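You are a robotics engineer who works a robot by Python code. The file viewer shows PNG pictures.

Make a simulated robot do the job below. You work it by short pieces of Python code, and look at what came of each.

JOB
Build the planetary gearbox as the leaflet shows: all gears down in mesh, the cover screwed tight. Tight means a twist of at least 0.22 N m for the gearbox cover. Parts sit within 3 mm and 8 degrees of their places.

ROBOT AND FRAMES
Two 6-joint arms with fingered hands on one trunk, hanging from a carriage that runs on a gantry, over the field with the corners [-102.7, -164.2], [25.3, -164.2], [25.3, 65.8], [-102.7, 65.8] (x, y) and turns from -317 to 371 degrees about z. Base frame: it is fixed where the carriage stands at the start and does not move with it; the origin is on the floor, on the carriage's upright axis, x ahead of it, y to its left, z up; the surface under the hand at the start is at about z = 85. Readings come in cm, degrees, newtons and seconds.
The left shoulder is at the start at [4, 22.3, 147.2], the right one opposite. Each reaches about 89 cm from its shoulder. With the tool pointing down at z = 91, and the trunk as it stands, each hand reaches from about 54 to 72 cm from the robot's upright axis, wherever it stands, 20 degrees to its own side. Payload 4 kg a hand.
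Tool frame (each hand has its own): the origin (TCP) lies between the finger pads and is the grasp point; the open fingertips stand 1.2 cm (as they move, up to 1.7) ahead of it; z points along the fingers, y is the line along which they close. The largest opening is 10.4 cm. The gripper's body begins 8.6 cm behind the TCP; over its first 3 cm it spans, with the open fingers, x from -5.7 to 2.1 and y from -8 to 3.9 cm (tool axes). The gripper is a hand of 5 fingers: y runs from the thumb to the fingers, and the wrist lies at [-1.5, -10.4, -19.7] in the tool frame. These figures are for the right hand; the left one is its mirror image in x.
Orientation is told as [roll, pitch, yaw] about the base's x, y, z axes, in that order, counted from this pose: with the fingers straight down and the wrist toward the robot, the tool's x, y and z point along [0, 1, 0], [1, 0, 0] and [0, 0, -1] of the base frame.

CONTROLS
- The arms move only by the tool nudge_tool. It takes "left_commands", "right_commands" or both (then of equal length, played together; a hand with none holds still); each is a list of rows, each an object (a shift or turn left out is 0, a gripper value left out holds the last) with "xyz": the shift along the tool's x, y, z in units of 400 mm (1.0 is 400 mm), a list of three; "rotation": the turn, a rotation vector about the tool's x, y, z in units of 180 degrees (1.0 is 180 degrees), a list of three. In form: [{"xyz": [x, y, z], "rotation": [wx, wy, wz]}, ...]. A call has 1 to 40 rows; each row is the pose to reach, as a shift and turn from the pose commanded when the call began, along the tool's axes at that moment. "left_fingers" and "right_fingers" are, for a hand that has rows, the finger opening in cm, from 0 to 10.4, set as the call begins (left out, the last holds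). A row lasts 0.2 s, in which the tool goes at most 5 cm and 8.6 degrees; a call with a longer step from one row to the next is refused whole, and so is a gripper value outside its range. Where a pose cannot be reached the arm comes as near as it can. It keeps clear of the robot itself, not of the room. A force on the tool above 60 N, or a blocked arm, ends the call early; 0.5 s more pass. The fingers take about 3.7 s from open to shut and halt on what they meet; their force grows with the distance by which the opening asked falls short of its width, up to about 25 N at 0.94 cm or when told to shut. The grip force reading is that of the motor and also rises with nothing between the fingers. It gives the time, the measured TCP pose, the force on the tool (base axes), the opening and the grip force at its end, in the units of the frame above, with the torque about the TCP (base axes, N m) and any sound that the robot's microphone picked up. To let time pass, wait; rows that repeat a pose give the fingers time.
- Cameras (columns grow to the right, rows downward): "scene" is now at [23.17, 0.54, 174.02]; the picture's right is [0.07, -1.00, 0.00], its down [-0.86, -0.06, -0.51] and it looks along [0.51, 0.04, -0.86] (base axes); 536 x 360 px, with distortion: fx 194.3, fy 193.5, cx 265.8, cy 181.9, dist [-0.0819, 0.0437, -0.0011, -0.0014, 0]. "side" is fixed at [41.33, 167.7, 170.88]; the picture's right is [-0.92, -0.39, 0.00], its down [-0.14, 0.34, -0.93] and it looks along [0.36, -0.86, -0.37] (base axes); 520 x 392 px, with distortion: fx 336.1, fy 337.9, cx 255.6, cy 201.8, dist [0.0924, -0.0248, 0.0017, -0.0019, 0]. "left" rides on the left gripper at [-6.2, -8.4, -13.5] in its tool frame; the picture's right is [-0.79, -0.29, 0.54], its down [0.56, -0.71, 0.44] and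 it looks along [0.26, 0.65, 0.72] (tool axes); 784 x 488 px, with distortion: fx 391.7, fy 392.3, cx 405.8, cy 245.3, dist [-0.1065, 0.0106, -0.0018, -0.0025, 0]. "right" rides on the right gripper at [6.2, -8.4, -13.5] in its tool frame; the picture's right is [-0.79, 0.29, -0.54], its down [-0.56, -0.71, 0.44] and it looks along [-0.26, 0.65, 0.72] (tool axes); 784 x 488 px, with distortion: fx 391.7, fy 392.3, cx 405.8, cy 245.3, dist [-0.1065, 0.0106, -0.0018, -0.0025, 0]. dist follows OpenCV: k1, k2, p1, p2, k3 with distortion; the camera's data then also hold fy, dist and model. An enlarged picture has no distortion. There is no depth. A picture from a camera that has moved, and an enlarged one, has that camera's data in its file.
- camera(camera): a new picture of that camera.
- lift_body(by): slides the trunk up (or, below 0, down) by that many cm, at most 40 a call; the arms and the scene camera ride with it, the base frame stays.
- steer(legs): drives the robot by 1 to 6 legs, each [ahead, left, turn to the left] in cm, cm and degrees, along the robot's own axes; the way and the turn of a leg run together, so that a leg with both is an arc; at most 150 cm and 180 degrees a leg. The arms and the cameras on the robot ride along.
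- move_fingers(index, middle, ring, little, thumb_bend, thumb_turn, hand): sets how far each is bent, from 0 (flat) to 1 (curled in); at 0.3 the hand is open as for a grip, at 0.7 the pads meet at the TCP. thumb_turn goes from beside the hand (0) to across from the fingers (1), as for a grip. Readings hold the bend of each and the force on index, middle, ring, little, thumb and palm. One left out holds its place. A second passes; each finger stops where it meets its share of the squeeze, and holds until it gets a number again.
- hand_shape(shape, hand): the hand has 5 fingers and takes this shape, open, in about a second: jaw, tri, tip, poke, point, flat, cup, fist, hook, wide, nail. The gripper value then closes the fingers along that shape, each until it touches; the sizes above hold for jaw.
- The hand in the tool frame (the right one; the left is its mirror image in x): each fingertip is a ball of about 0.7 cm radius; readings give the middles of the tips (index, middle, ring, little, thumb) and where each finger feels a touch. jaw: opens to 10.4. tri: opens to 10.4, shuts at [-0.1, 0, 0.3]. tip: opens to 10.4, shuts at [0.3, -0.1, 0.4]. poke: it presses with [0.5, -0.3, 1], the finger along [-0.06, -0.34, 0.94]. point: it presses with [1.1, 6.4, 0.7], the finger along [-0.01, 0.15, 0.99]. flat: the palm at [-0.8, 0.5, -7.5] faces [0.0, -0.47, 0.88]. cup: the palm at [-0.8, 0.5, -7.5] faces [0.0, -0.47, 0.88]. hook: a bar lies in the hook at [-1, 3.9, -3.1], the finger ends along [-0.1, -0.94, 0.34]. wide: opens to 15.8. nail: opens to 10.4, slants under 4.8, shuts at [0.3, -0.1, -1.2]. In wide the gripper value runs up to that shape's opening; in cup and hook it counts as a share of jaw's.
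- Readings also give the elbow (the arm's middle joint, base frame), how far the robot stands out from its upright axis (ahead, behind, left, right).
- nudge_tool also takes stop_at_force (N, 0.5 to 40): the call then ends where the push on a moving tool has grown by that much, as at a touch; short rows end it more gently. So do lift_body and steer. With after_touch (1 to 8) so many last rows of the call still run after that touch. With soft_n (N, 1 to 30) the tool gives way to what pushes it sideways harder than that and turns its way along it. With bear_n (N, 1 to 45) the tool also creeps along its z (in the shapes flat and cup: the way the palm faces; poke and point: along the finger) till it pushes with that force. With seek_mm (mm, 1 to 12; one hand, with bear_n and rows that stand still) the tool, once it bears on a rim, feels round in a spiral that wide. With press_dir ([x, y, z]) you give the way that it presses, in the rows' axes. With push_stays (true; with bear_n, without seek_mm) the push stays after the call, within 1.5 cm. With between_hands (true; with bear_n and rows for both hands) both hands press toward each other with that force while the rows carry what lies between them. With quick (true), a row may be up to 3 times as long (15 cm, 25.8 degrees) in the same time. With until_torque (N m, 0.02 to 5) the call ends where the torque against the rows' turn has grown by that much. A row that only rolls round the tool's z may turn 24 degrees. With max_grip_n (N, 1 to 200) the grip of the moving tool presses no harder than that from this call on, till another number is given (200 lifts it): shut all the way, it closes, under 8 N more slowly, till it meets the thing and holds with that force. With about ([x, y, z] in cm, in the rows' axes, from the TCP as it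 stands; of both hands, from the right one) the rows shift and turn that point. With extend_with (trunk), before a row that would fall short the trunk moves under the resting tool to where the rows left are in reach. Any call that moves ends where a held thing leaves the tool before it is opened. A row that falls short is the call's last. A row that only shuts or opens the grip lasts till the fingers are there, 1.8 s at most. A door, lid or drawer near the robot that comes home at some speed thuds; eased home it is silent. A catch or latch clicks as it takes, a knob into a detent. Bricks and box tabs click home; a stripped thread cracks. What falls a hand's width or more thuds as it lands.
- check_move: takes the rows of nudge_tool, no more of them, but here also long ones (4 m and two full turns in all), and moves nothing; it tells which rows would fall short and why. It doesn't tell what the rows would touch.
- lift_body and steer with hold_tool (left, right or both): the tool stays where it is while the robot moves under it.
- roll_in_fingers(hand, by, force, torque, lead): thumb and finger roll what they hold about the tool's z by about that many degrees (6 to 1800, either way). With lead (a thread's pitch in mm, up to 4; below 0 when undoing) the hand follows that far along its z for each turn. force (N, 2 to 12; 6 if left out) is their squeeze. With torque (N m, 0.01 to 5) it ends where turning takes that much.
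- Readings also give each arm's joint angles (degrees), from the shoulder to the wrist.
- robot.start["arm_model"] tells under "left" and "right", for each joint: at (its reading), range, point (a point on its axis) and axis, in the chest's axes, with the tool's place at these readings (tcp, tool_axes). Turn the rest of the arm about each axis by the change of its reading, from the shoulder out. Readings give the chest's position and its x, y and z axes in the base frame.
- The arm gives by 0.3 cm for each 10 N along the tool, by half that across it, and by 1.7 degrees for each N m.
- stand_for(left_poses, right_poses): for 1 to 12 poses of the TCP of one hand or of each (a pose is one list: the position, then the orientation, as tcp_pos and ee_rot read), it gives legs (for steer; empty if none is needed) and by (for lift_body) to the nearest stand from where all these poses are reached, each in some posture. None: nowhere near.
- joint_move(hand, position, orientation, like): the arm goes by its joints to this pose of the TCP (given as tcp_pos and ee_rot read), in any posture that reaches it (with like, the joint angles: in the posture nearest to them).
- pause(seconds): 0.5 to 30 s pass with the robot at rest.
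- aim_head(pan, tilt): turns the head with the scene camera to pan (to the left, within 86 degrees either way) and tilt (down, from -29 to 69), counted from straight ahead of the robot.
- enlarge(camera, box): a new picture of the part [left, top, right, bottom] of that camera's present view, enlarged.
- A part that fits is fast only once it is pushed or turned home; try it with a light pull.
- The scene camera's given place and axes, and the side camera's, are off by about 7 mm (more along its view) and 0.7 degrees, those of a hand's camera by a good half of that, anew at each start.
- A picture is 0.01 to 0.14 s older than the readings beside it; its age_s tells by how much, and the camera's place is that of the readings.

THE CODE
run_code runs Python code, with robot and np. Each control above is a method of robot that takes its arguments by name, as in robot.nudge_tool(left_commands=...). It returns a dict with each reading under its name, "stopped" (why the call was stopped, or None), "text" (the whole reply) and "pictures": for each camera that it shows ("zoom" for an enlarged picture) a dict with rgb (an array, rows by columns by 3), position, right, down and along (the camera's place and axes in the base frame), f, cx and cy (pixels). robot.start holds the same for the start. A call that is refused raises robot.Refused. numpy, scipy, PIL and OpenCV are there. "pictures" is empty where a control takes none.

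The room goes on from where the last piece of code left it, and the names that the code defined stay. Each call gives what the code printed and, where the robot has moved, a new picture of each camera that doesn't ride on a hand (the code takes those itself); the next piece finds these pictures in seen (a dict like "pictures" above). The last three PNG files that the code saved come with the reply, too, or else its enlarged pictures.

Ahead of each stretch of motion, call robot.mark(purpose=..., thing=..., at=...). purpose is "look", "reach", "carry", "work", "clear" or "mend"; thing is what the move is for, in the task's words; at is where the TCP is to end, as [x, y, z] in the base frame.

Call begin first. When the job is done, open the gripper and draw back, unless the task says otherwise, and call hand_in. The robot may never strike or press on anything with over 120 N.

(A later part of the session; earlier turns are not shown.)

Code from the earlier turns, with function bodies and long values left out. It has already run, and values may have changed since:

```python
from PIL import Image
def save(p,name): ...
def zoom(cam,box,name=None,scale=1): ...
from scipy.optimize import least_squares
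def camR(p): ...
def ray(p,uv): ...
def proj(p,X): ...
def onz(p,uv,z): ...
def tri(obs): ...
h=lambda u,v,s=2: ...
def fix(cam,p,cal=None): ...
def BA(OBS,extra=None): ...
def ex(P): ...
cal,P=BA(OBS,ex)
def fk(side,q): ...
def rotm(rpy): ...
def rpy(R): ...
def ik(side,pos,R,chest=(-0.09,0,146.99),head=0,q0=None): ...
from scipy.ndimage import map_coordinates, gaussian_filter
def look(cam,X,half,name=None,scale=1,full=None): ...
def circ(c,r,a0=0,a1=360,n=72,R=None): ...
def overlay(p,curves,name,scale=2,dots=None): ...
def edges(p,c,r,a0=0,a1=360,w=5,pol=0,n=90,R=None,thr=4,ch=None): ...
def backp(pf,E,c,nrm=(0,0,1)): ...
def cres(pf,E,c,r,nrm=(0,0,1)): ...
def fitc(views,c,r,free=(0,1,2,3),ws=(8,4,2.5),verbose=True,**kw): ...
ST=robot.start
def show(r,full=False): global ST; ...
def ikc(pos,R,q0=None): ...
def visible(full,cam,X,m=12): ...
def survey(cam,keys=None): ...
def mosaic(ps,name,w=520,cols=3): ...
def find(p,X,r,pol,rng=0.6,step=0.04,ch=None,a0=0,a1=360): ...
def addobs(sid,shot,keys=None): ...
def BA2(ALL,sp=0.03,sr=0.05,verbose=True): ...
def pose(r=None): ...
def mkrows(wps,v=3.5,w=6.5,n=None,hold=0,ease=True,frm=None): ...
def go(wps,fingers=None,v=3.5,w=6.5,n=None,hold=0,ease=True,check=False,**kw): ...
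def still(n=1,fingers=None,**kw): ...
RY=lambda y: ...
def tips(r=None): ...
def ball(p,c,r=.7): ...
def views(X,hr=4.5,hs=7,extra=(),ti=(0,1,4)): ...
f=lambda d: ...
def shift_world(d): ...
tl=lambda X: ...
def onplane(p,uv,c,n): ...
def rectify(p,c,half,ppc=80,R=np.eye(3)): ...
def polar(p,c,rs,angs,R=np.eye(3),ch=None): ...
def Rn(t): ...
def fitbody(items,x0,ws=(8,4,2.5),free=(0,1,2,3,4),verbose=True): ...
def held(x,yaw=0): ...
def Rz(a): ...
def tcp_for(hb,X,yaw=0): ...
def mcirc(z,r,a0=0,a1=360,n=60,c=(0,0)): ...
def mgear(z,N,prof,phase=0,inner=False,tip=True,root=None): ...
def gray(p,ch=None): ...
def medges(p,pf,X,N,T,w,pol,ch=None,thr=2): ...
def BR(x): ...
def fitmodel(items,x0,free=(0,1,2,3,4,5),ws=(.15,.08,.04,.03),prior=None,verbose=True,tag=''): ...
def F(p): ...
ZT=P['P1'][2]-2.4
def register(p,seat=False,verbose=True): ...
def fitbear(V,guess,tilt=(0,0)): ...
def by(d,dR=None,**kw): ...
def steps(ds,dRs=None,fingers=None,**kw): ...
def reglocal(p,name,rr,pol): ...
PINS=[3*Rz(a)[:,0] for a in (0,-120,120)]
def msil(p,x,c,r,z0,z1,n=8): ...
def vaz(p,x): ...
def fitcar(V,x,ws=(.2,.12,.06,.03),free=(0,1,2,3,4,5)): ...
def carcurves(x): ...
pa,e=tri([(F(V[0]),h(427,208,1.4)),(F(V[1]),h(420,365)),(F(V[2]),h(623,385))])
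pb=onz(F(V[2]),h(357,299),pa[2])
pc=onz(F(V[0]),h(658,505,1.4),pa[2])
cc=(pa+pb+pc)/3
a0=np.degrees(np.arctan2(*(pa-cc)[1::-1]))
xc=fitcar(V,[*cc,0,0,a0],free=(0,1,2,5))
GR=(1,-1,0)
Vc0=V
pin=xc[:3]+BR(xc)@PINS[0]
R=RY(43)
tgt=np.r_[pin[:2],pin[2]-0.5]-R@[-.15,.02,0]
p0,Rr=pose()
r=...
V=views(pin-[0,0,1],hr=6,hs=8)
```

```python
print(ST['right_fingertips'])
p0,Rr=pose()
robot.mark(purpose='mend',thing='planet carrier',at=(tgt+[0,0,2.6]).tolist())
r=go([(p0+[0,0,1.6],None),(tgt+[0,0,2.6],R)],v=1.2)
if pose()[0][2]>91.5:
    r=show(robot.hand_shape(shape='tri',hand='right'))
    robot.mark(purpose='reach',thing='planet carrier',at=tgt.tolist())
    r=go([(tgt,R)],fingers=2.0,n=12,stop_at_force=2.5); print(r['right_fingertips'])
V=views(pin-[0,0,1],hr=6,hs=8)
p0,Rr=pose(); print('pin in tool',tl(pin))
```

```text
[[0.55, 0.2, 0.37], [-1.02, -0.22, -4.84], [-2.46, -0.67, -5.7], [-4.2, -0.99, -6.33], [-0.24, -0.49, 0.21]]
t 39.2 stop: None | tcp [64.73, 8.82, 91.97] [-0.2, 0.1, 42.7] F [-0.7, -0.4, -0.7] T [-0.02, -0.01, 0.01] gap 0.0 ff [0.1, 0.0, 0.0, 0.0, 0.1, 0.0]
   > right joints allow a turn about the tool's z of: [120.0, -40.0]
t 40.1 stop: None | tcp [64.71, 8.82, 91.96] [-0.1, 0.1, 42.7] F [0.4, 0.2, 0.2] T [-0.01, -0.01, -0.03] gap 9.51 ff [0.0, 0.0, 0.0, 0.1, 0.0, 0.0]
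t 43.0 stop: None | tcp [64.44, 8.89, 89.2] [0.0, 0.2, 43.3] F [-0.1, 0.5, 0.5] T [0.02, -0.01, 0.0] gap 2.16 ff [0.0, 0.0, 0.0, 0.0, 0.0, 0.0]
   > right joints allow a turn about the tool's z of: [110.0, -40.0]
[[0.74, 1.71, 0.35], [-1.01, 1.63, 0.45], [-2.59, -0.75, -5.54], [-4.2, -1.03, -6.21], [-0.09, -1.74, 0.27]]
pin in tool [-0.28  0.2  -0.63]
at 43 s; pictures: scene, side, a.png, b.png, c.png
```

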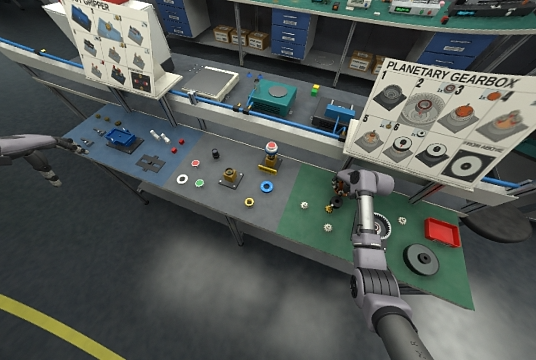

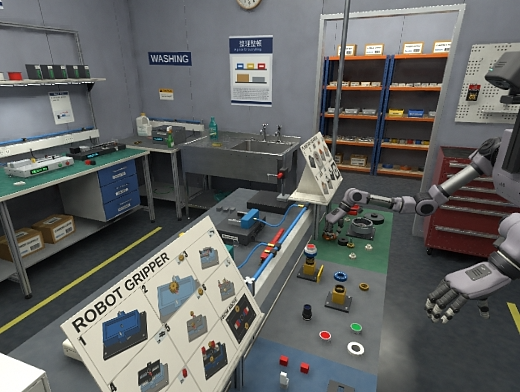

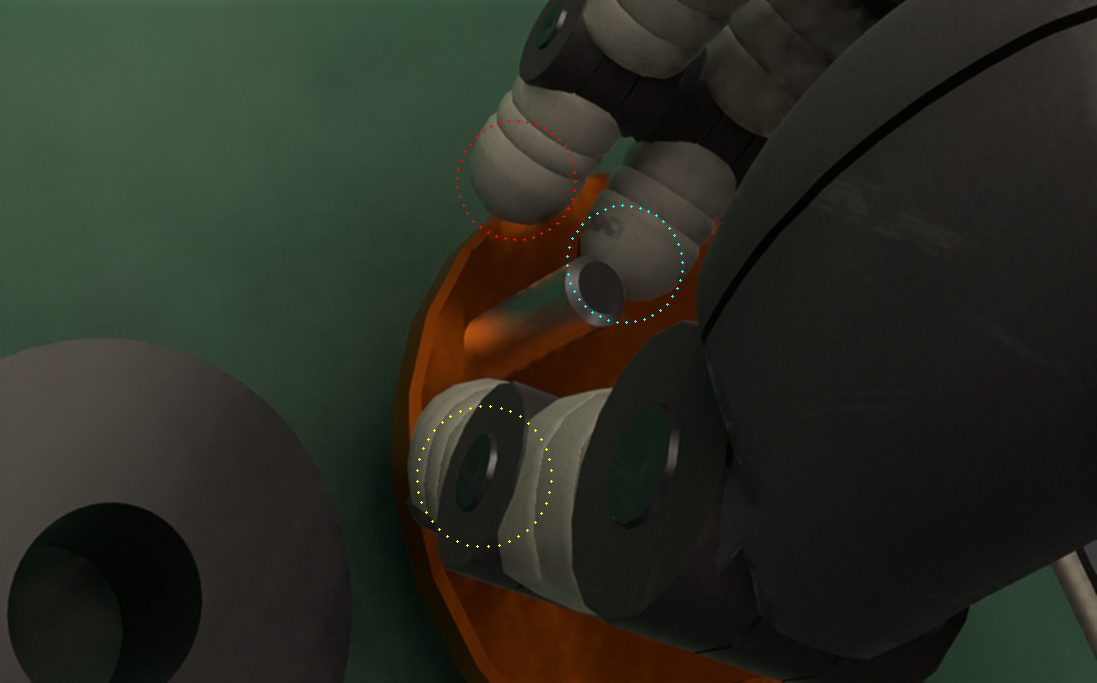

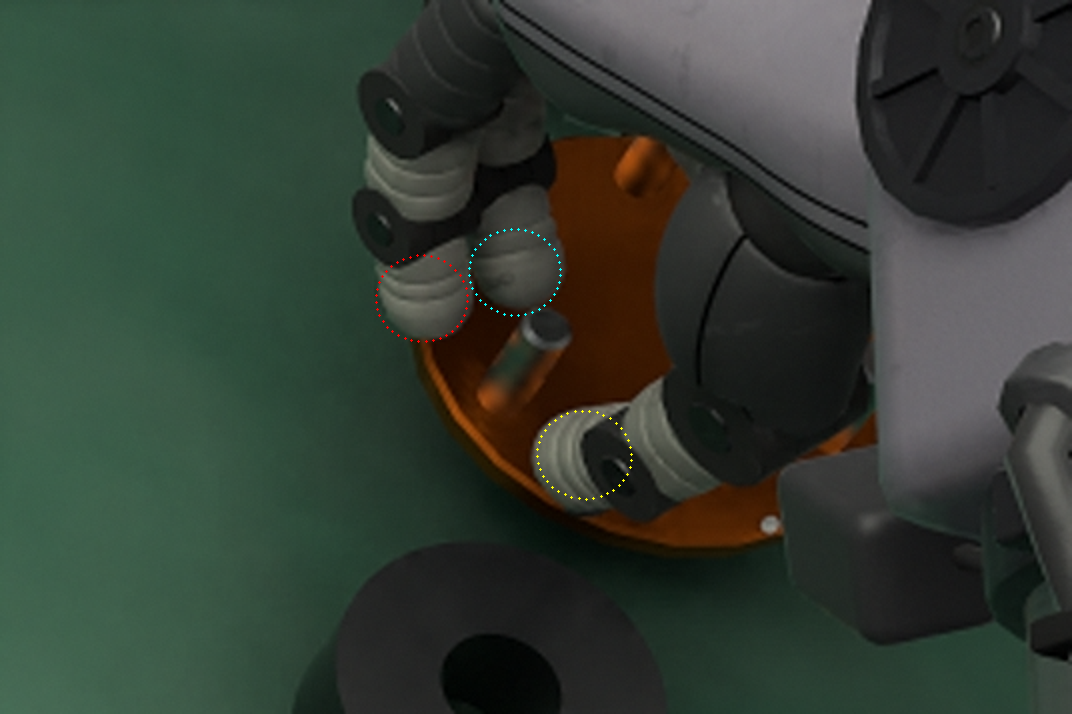

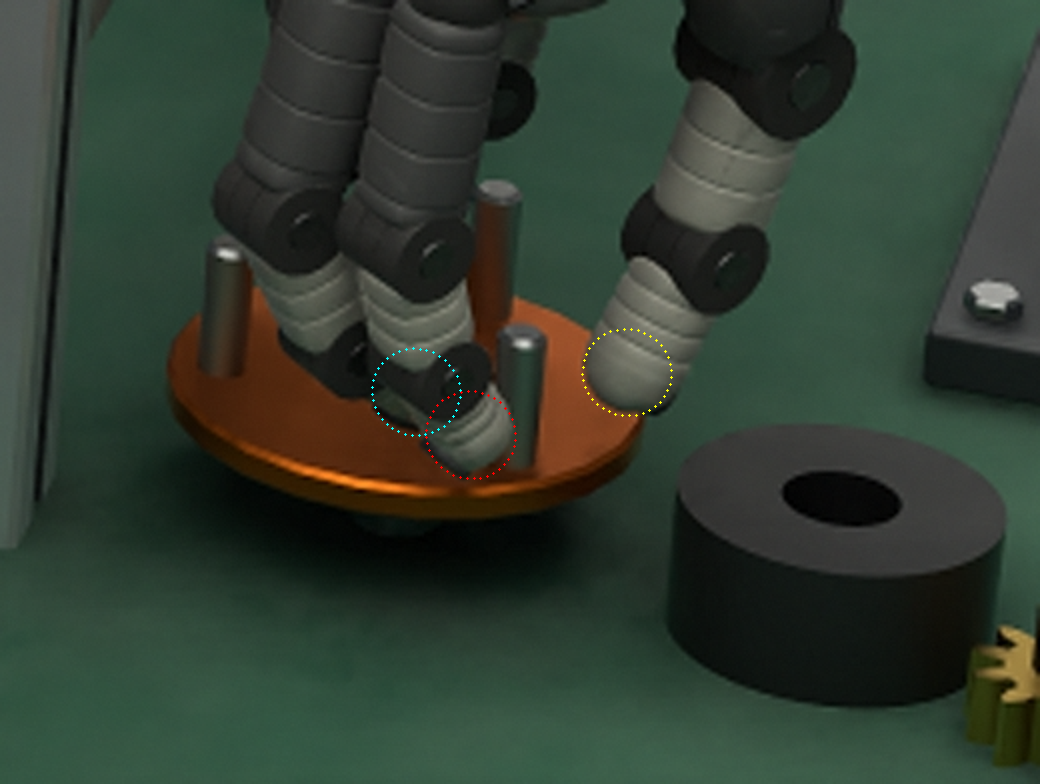

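```python
def fitcar(V,x,ws=(.2,.12,.06,.03),free=(0,1,2,3,4,5)):
    x=np.array(x,float); it=[]
    for p in V:
        az=vaz(p,x); it+=[(p,mcirc(-2.28,3.83,az-75,az+75),-1,(1,-1,0)),(p,mcirc(-2.62,3.83,az+105,az+255),-1,(1,-1,0))]
        ms=[mcirc(-.08,.39,az-90,az+90,n=12,c=c) for c in PINS]; it+=[(p,tuple(np.concatenate([m[i] for m in ms]) for i in range(2)),0,None)]
        ms=[msil(p,x,c,.4,-1.9,-.2) for c in PINS]; it+=[(p,tuple(np.concatenate([m[i] for m in ms]) for i in range(3)),0,None)]
    return fitmodel(it,x,free=free,ws=ws,tag='carrier')
def carcurves(x):
    R=BR(x); return [circ(x[:3]+R@[0,0,-2.28],3.83,R=R),np.concatenate([circ(x[:3]+R@c,.3,R=R,n=16) for c in PINS]),circ(x[:3]+R@[0,0,-4.8],.8,R=R,n=30),circ(x[:3]+R@[0,0,-2.62],3.83,R=R)]
def ov(V,cs):
    for p,n in zip(V,'abc'): overlay(p,cs,n+'.png',1.4 if n=='a' else 2)
xc=fitcar(Vc0,xc)
robot.mark(purpose='reach',thing='planet carrier',at=pose()[0].tolist())
r=still(1,fingers=0,max_grip_n=7); print(r['right_fingertips'],r['right_grasp_force'])
V=views(xc[:3]-[0,0,1.5],hr=8,hs=8,ti=())
xc1=fitcar(V,xc); ov(V,carcurves(xc1))
```

```text
carrier [66.93, 6.68, 90.046, 1.652, 0.95, 135.189] ['6/60:0.29', '36/60:0.39', '1/36:1.07', '15/48:0.49', '0/60:9.00', '49/60:0.29', '4/36:0.75', '18/48:0.38', '14/60:0.24', '48/60:0.38', '8/36:0.78', '34/48:0.30']
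t 44.6 stop: None | tcp [64.44, 8.89, 89.21] [0.0, 0.2, 43.3] F [-0.6, 0.1, 0.8] T [0.0, 0.01, 0.02] gap 0.02 ff [3.6, 4.2, 0.1, 0.0, 6.8, 0.1]
   > right_mean force: [-0.05, 0.04, -0.08]
   > right_touch: [[0.12, 0.21, 0.36], [-0.54, 0.1, 0.39], -, -, [-0.14, -0.42, 0.34]]
   > right joints allow a turn about the tool's z of: [110.0, -40.0]
[[0.61, 0.38, 0.36], [-1.04, 0.39, 0.38], [-2.67, -0.72, -6.0], [-4.19, -1.0, -6.57], [0.01, -0.92, 0.25]] 6.9
   carrier [66.904, 6.785, 90.054, 1.565, 1.696, 136.062] ['5/60:0.30', '8/60:0.38', '2/36:0.51', '5/48:0.41', '1/60:0.58', '26/60:0.48', '7/36:0.62', '11/48:0.58', '9/60:0.32', '40/60:0.33', '4/36:0.28', '18/48:0.41']
at 45 s; pictures: scene, side, a.png, b.png, c.png
```

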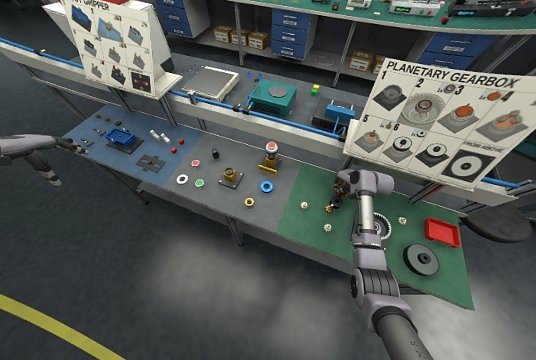

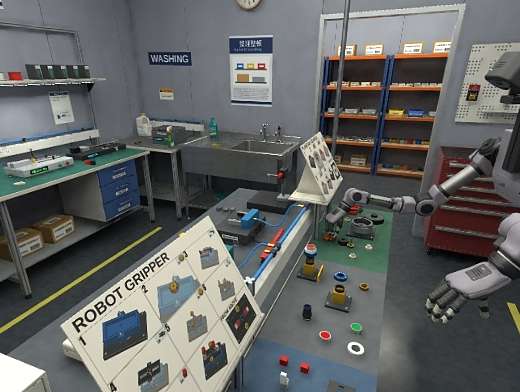

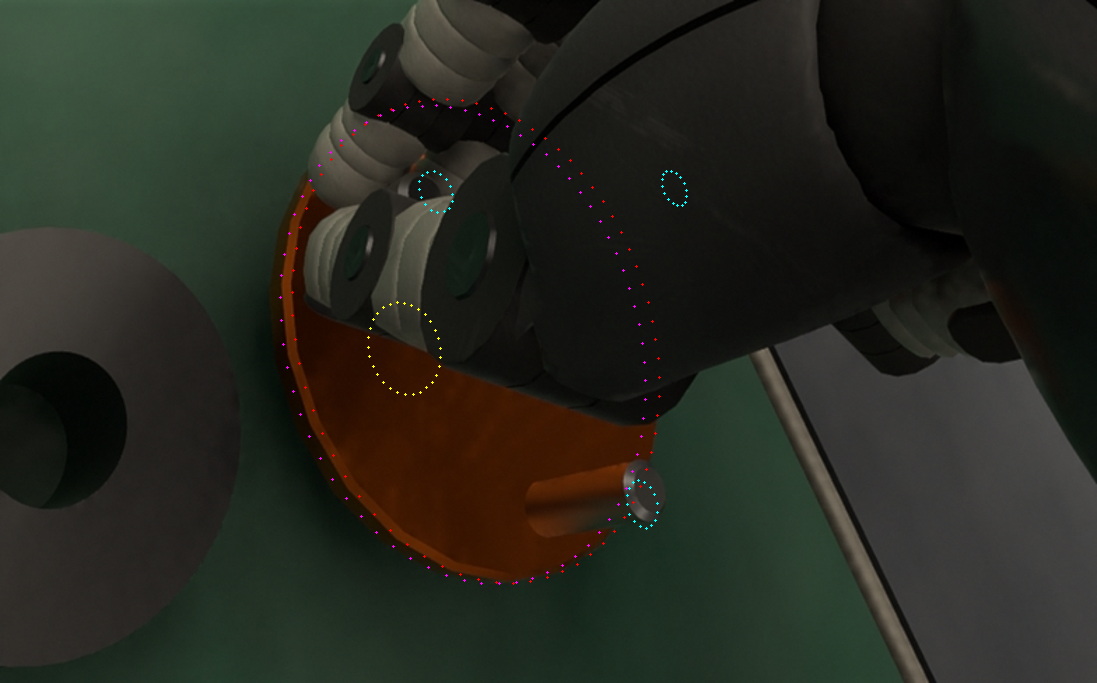

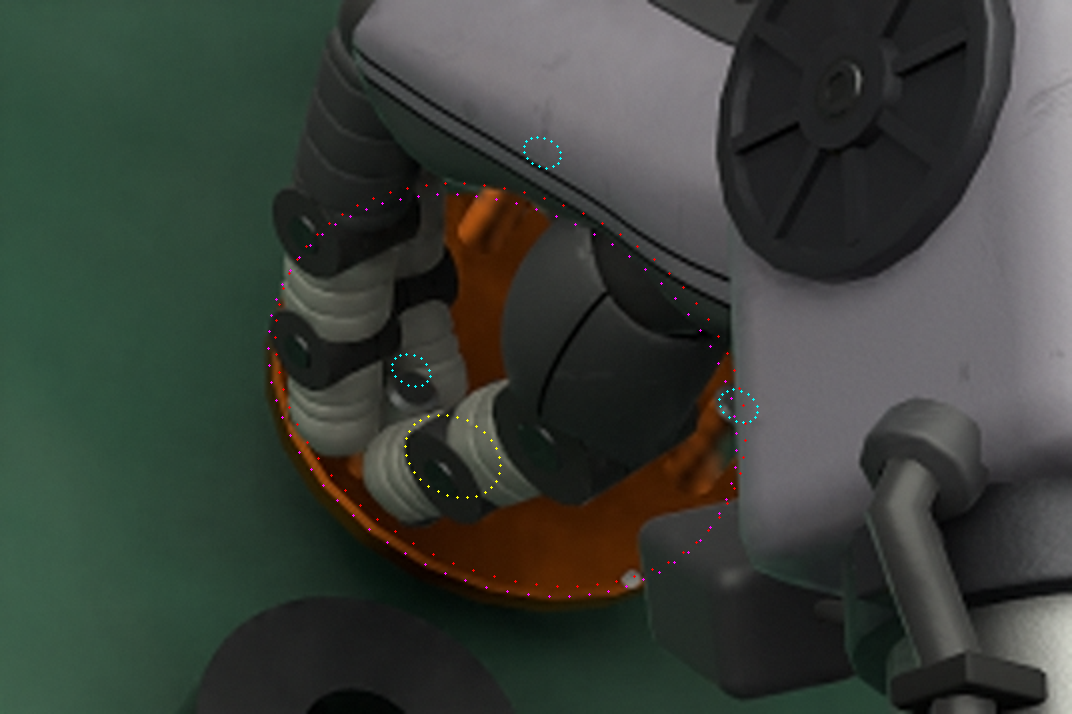

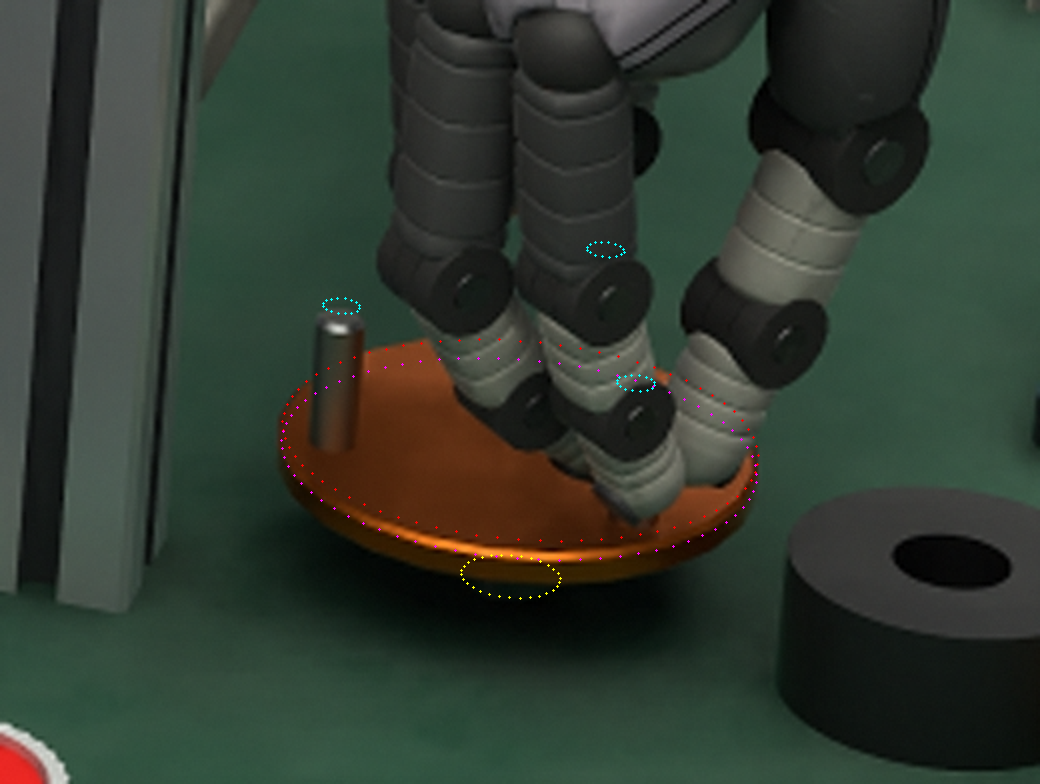

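```python
def gray(p,ch=None):
    key=('g',ch)
    if key not in p:
        g=p['rgb'].astype(float)
        if ch=='hue':
            g=gaussian_filter(g,(0.8,0.8,0)); g=np.clip((g[...,0]-g[...,2])/(g.sum(2)+6),-.1,.45)*250
        else: g=g.mean(2) if ch is None else g@np.array(ch,float)
        p[key]=gaussian_filter(g,0.8)
    return p[key]
x0=np.array([66.916,6.712,89.85,0,0,135.27])
cat=lambda ms:tuple(np.concatenate([m[i] for m in ms]) for i in range(len(ms[0])))
for p in Vc0:
    az=vaz(p,x0)
    fitmodel([(p,mcirc(-2.33,3.85,az-60,az+60),-1,'hue')],x0,free=(2,),tag='far')
    fitmodel([(p,mcirc(-2.72,3.85,az+120,az+240),-1,'hue')],x0,free=(2,),tag='near')
    fitmodel([(p,cat([mcirc(-.08,.39,az-60,az+60,n=12,c=c) for c in PINS]),0,None)],x0,free=(2,),tag='pins',ws=(.08,.04))
Image.fromarray(np.clip(gray(Vc0[0],'hue')*1.5+40,0,255).astype(np.uint8)).save('a.png')
overlay(Vc0[2],[circ(x0[:3]-[0,0,2.33],3.85),circ(x0[:3]-[0,0,2.72],3.85),circ(x0[:3]-[0,0,4.8],.75)],'b.png',3)
```

```text
far [66.916, 6.712, 89.902, 0.0, 0.0, 135.27] ['18/60:0.28']
   near [66.916, 6.712, 89.82, 0.0, 0.0, 135.27] ['39/60:0.31']
   pins [66.916, 6.712, 89.961, 0.0, 0.0, 135.27] ['15/36:0.34']
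   far [66.916, 6.712, 89.846, 0.0, 0.0, 135.27] ['8/60:0.27']
   near [66.916, 6.712, 89.808, 0.0, 0.0, 135.27] ['49/60:0.39']
   pins [66.916, 6.712, 89.906, 0.0, 0.0, 135.27] ['13/36:0.32']
   far [66.916, 6.712, 89.962, 0.0, 0.0, 135.27] ['28/60:0.21']
   near [66.916, 6.712, 89.781, 0.0, 0.0, 135.27] ['40/60:0.31']
   pins [66.916, 6.712, 89.948, 0.0, 0.0, 135.27] ['16/36:0.32']
at 45 s; pictures: a.png, b.png
```

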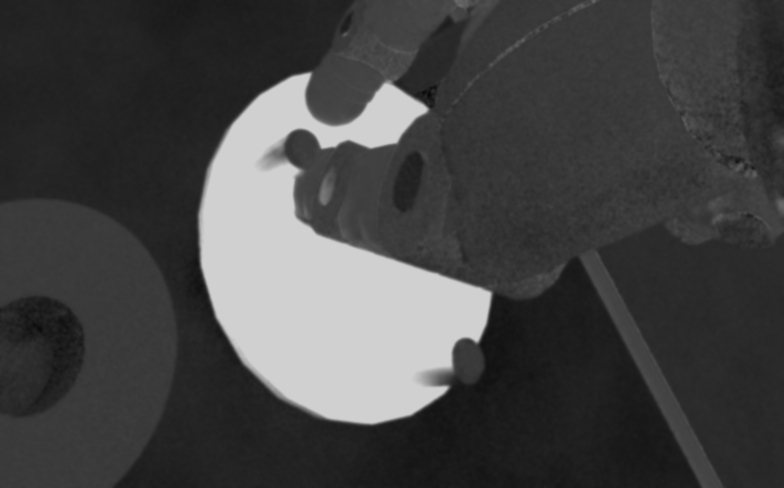

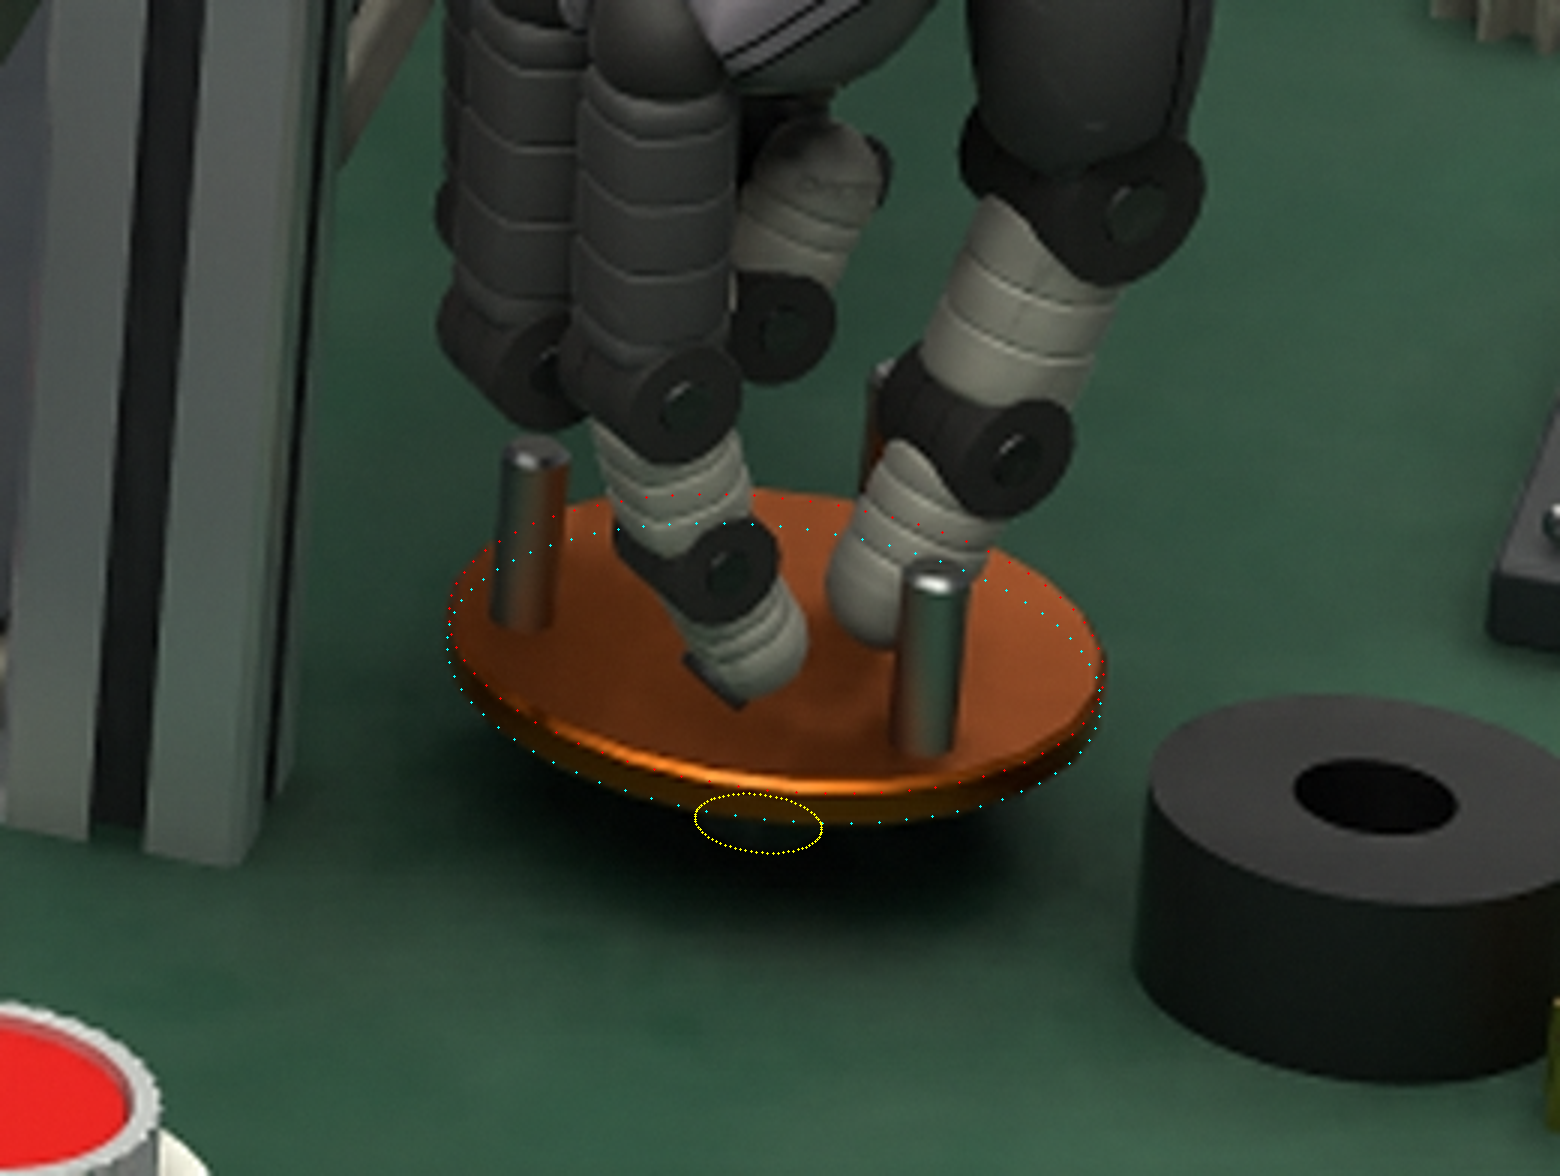

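```python
def fitcar(V,x,ws=(.25,.15,.08,.04,.03),free=(0,1,2,3,4,5),verbose=True):
    x=np.array(x,float); it=[]
    for p in V:
        az=vaz(p,x); it+=[(p,cat([mcirc(-2.30,3.875,az-85,az+85,n=40),mcirc(-2.75,3.875,az+95,az+265,n=40)]),-1,'hue')]
        it+=[(p,cat([mcirc(0,.39,az-90,az+90,n=12,c=c) for c in PINS]),0,None)]
        it+=[(p,cat([msil(p,x,c,.4,-1.9,-.2) for c in PINS]),0,None)]
    return fitmodel(it,x,free=free,ws=ws,tag='carrier',verbose=verbose)
fitcar(Vc0,x0); xc1=fitcar(V,x0)
robot.mark(purpose='carry',thing='planet carrier',at=(pose()[0]+[0,0,.7]).tolist())
r=steps([[0,0,.2],[0,0,.45],[0,0,.7]],max_grip_n=9); print(r['right_fingertips'],r['right_grasp_force'])
V=views(xc1[:3]-[0,0,1],hr=8,hs=8,ti=())
xc2=fitcar(V,xc1+[0,0,.6,0,0,0],ws=(.5,.35,.25,.15,.08,.04,.03)); ov(V,carcurves(xc2))
```

```text
carrier [66.919, 6.727, 89.872, -0.734, -0.226, 135.303] ['20/80:0.49', '9/36:0.43', '22/48:0.31', '28/80:0.48', '11/36:0.22', '19/48:0.28', '37/80:0.30', '15/36:0.46', '34/48:0.32']
   carrier [66.922, 6.733, 89.775, 0.292, 0.925, 136.168] ['7/80:0.34', '9/36:0.29', '3/48:0.12', '24/80:0.46', '4/36:0.31', '13/48:0.48', '21/80:0.36', '11/36:0.33', '17/48:0.29']
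t 45.6 stop: None | tcp [64.65, 8.95, 90.04] [0.0, 0.2, 43.2] F [0.4, 0.4, -1.0] T [0.01, 0.07, -0.01] gap 0.02 ff [5.8, 6.7, 0.0, 0.1, 8.1, 0.0]
   > right_touch: [[0.04, 0.3, 0.38], [-0.62, 0.25, 0.38], -, -, [-0.26, -0.28, 0.27]]
   > right joints allow a turn about the tool's z of: [110.0, -40.0]
[[0.61, 0.38, 0.36], [-1.05, 0.56, 0.37], [-2.72, -0.49, -6.5], [-4.28, -0.69, -7.01], [0.11, -0.86, 0.34]] 9.1
   carrier [66.97, 6.808, 90.277, 1.681, 1.873, 132.485] ['11/80:0.30', '1/36:0.73', '5/48:0.21', '14/80:0.61', '9/36:0.34', '12/48:0.50', '2/80:1.02', '2/36:0.70', '7/48:0.70']
at 46 s; pictures: scene, side, a.png, b.png, c.png
```

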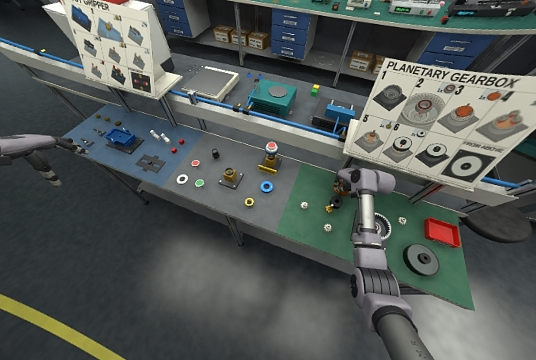

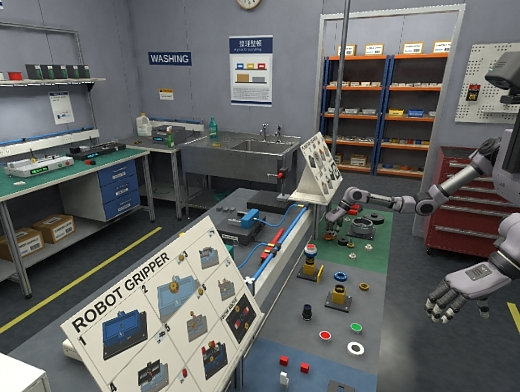

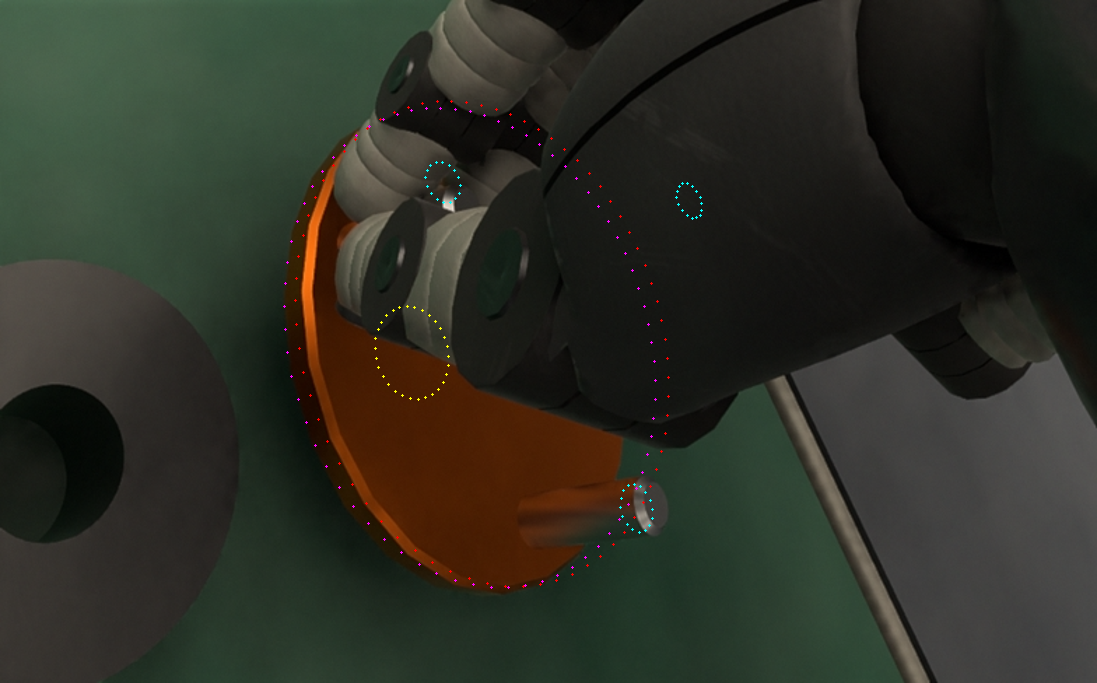

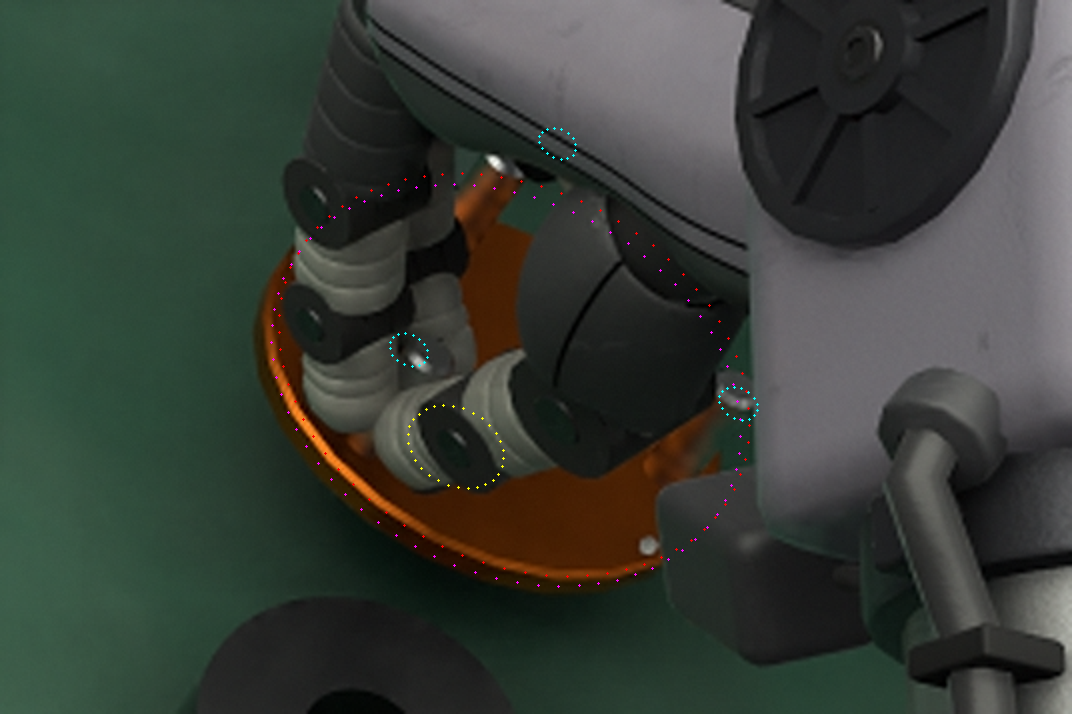

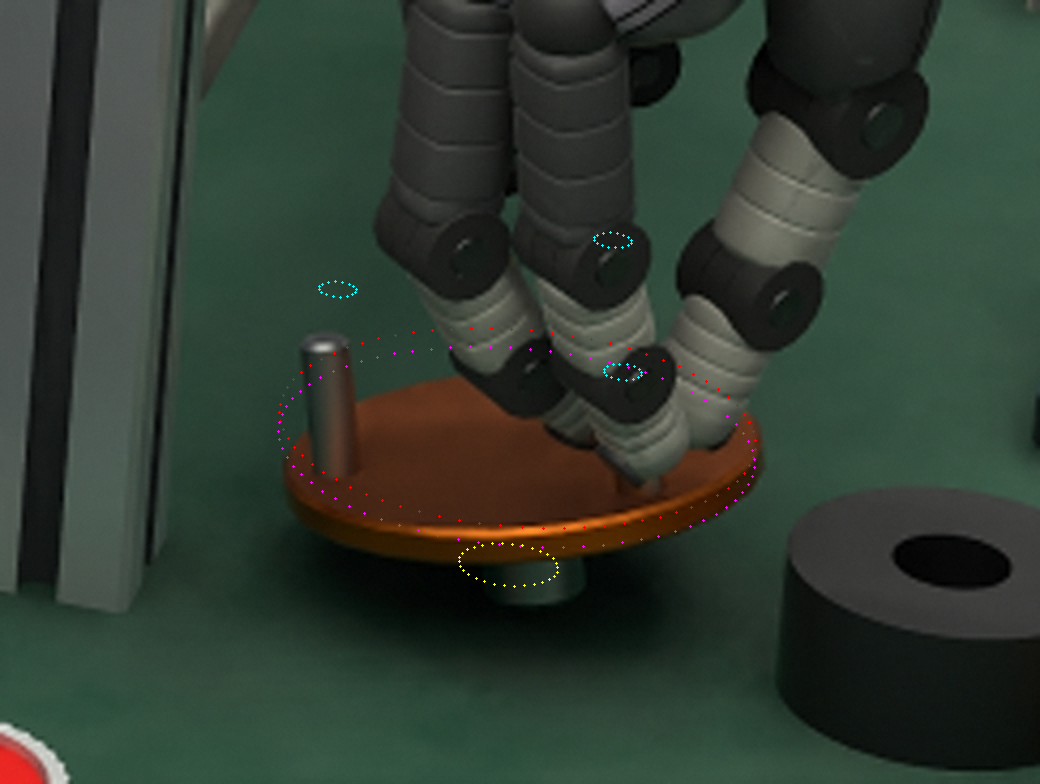

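```python
pb,e=tri([(F(V[1]),h(503,163)),(F(V[2]),h(325,340))]); print(pb,e)
pc,e=tri([(F(V[0]),h(655,505,1.4)),(F(V[1]),h(742,392))]); print(pc,e)
pa,e=tri([(F(V[0]),h(462,203,1.4)),(F(V[1]),h(430,352))]); print(pa,e)
obs=[(1,1,h(503,163)),(2,1,h(325,340)),(0,2,h(655,505,1.4)),(1,2,h(742,392)),(1,0,h(430,352)),(0,0,h(464,203,1.4))]
f=lambda x:np.r_[np.concatenate([proj(F(V[i]),x[:3]+BR(x)@PINS[j])[0]-uv for i,j,uv in obs]),(proj(F(V[2]),x[:3]+BR(x)@[0,0,-4.8])[0]-h(536,588))]
s=least_squares(f,xc2); print(s.x,s.fun)
xc2=fitcar(V,s.x); ov(V,carcurves(xc2)); print('shaft end',xc2[:3]+BR(xc2)@[0,0,-4.8],ZT)
```

```text
[69.86  8.04 89.47] [0.1, 0.1]
[66.    4.01 90.66] [0.04, 0.04]
[65.13  8.67 90.34] [0.04, 0.04]
[ 67.23   6.78  89.92   4.36  12.35 141.2 ] [ 6.29 -2.65 -0.34  1.38 -2.99 -3.3   0.66 -3.77  3.37  0.17 -2.45  0.64  2.94  0.61]
   carrier [67.255, 6.75, 89.847, 4.409, 11.034, 142.666] ['9/80:0.50', '7/36:0.61', '4/48:0.21', '5/80:0.42', '0/36:0.93', '9/48:0.35', '28/80:0.34', '7/36:0.60', '22/48:0.34']
shaft end [66.34  7.12 85.15] 85.05442868687794
at 46 s; pictures: a.png, b.png, c.png
```

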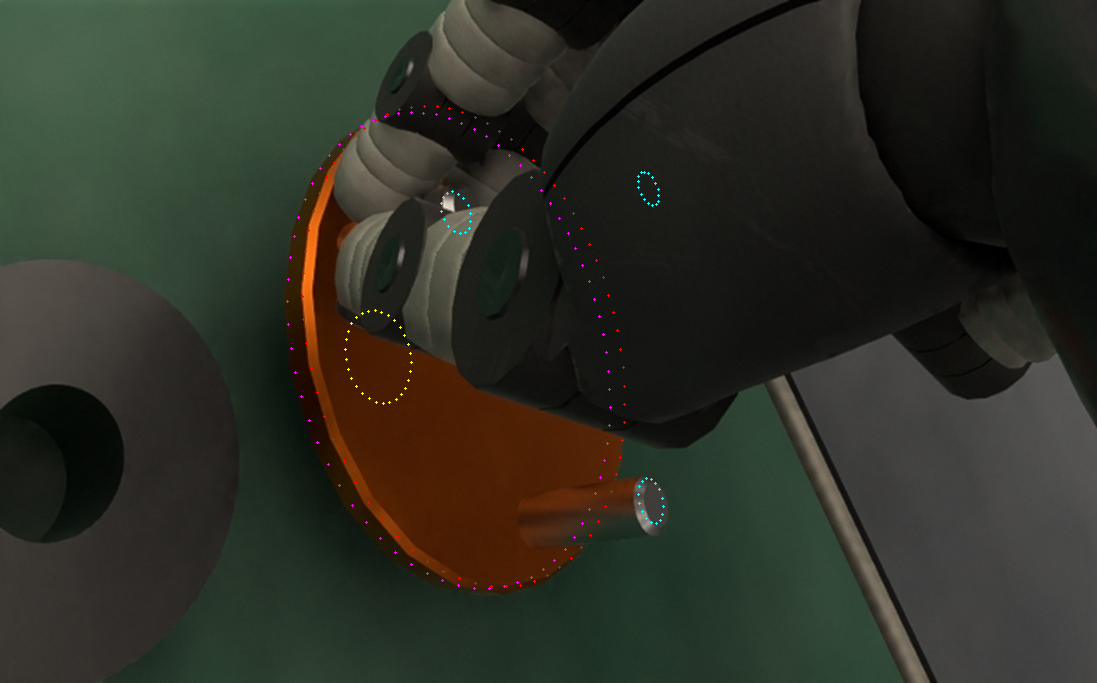

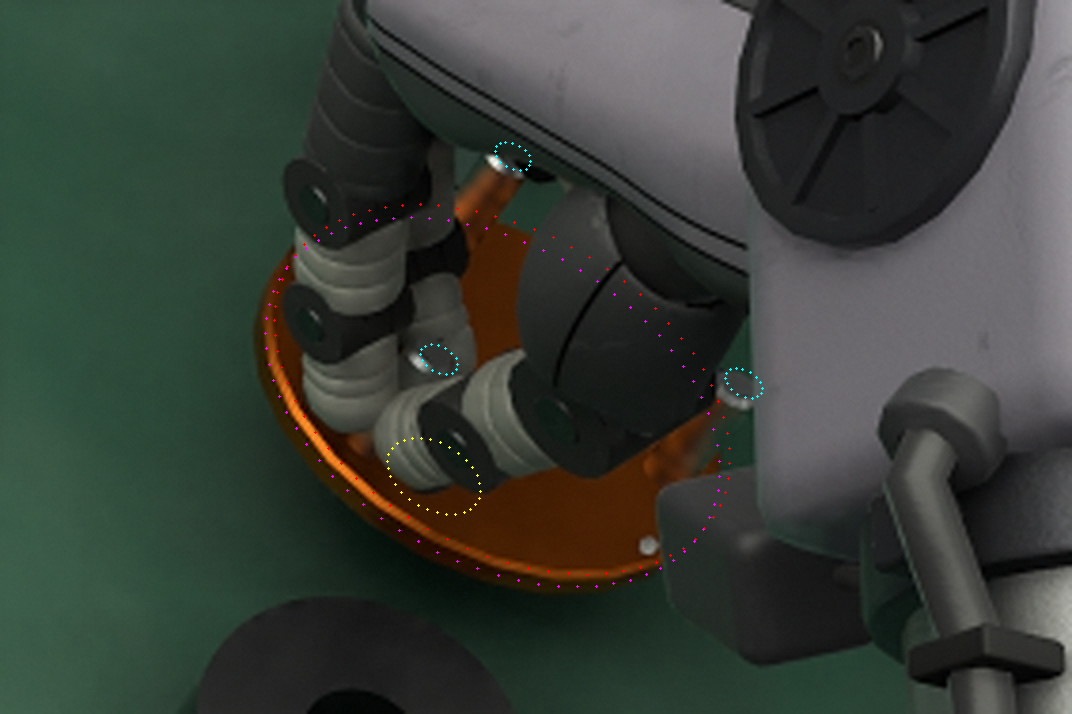

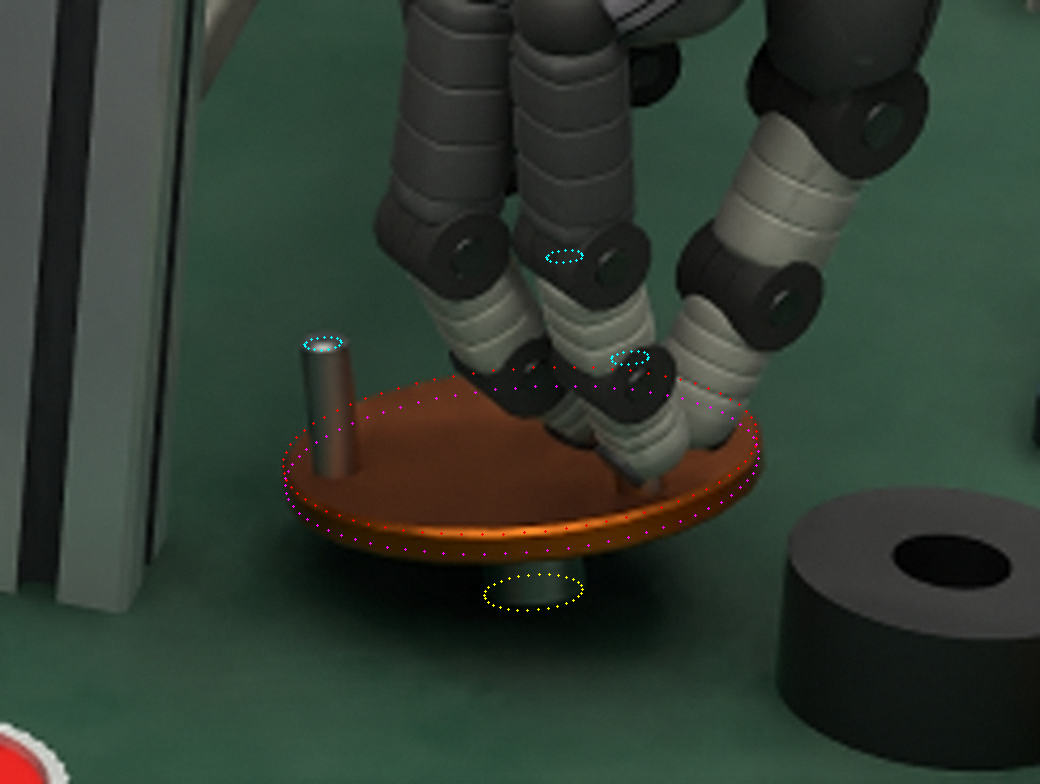

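```python
gp=np.array([3,0,-1.0]); g1=xc2[:3]+BR(xc2)@gp; se=xc2[:3]+BR(xc2)@[0,0,-4.8]
g0=np.array([se[0],se[1],89.85])+Rz(xc2[5])@gp; d=g0-g1; print(d)
d=np.array([d[0]*.85,d[1]*.85,-0.68])
robot.mark(purpose='mend',thing='planet carrier',at=(pose()[0]+d).tolist())
r=steps([d*[s,s,s**1.15] for s in (.2,.45,.7,.9,1)],stop_at_force=5)
V=views(xc1[:3]-[0,0,1.5],hr=8,hs=8,ti=())
```

```text
[-0.78  0.31 -0.61]
t 47.0 stop: None | tcp [63.95, 9.21, 89.35] [-0.1, 0.1, 43.3] F [0.3, 0.7, -0.1] T [0.02, 0.01, -0.02] gap 0.02 ff [5.6, 6.6, 0.0, 0.0, 8.6, 0.0]
   > right_touch: [[0.01, 0.22, 0.41], [-0.61, 0.27, 0.37], -, -, [-0.18, -0.33, 0.31]]
   > right joints allow a turn about the tool's z of: [110.0, -40.0]
at 47 s; pictures: scene, side, a.png, b.png, c.png
```

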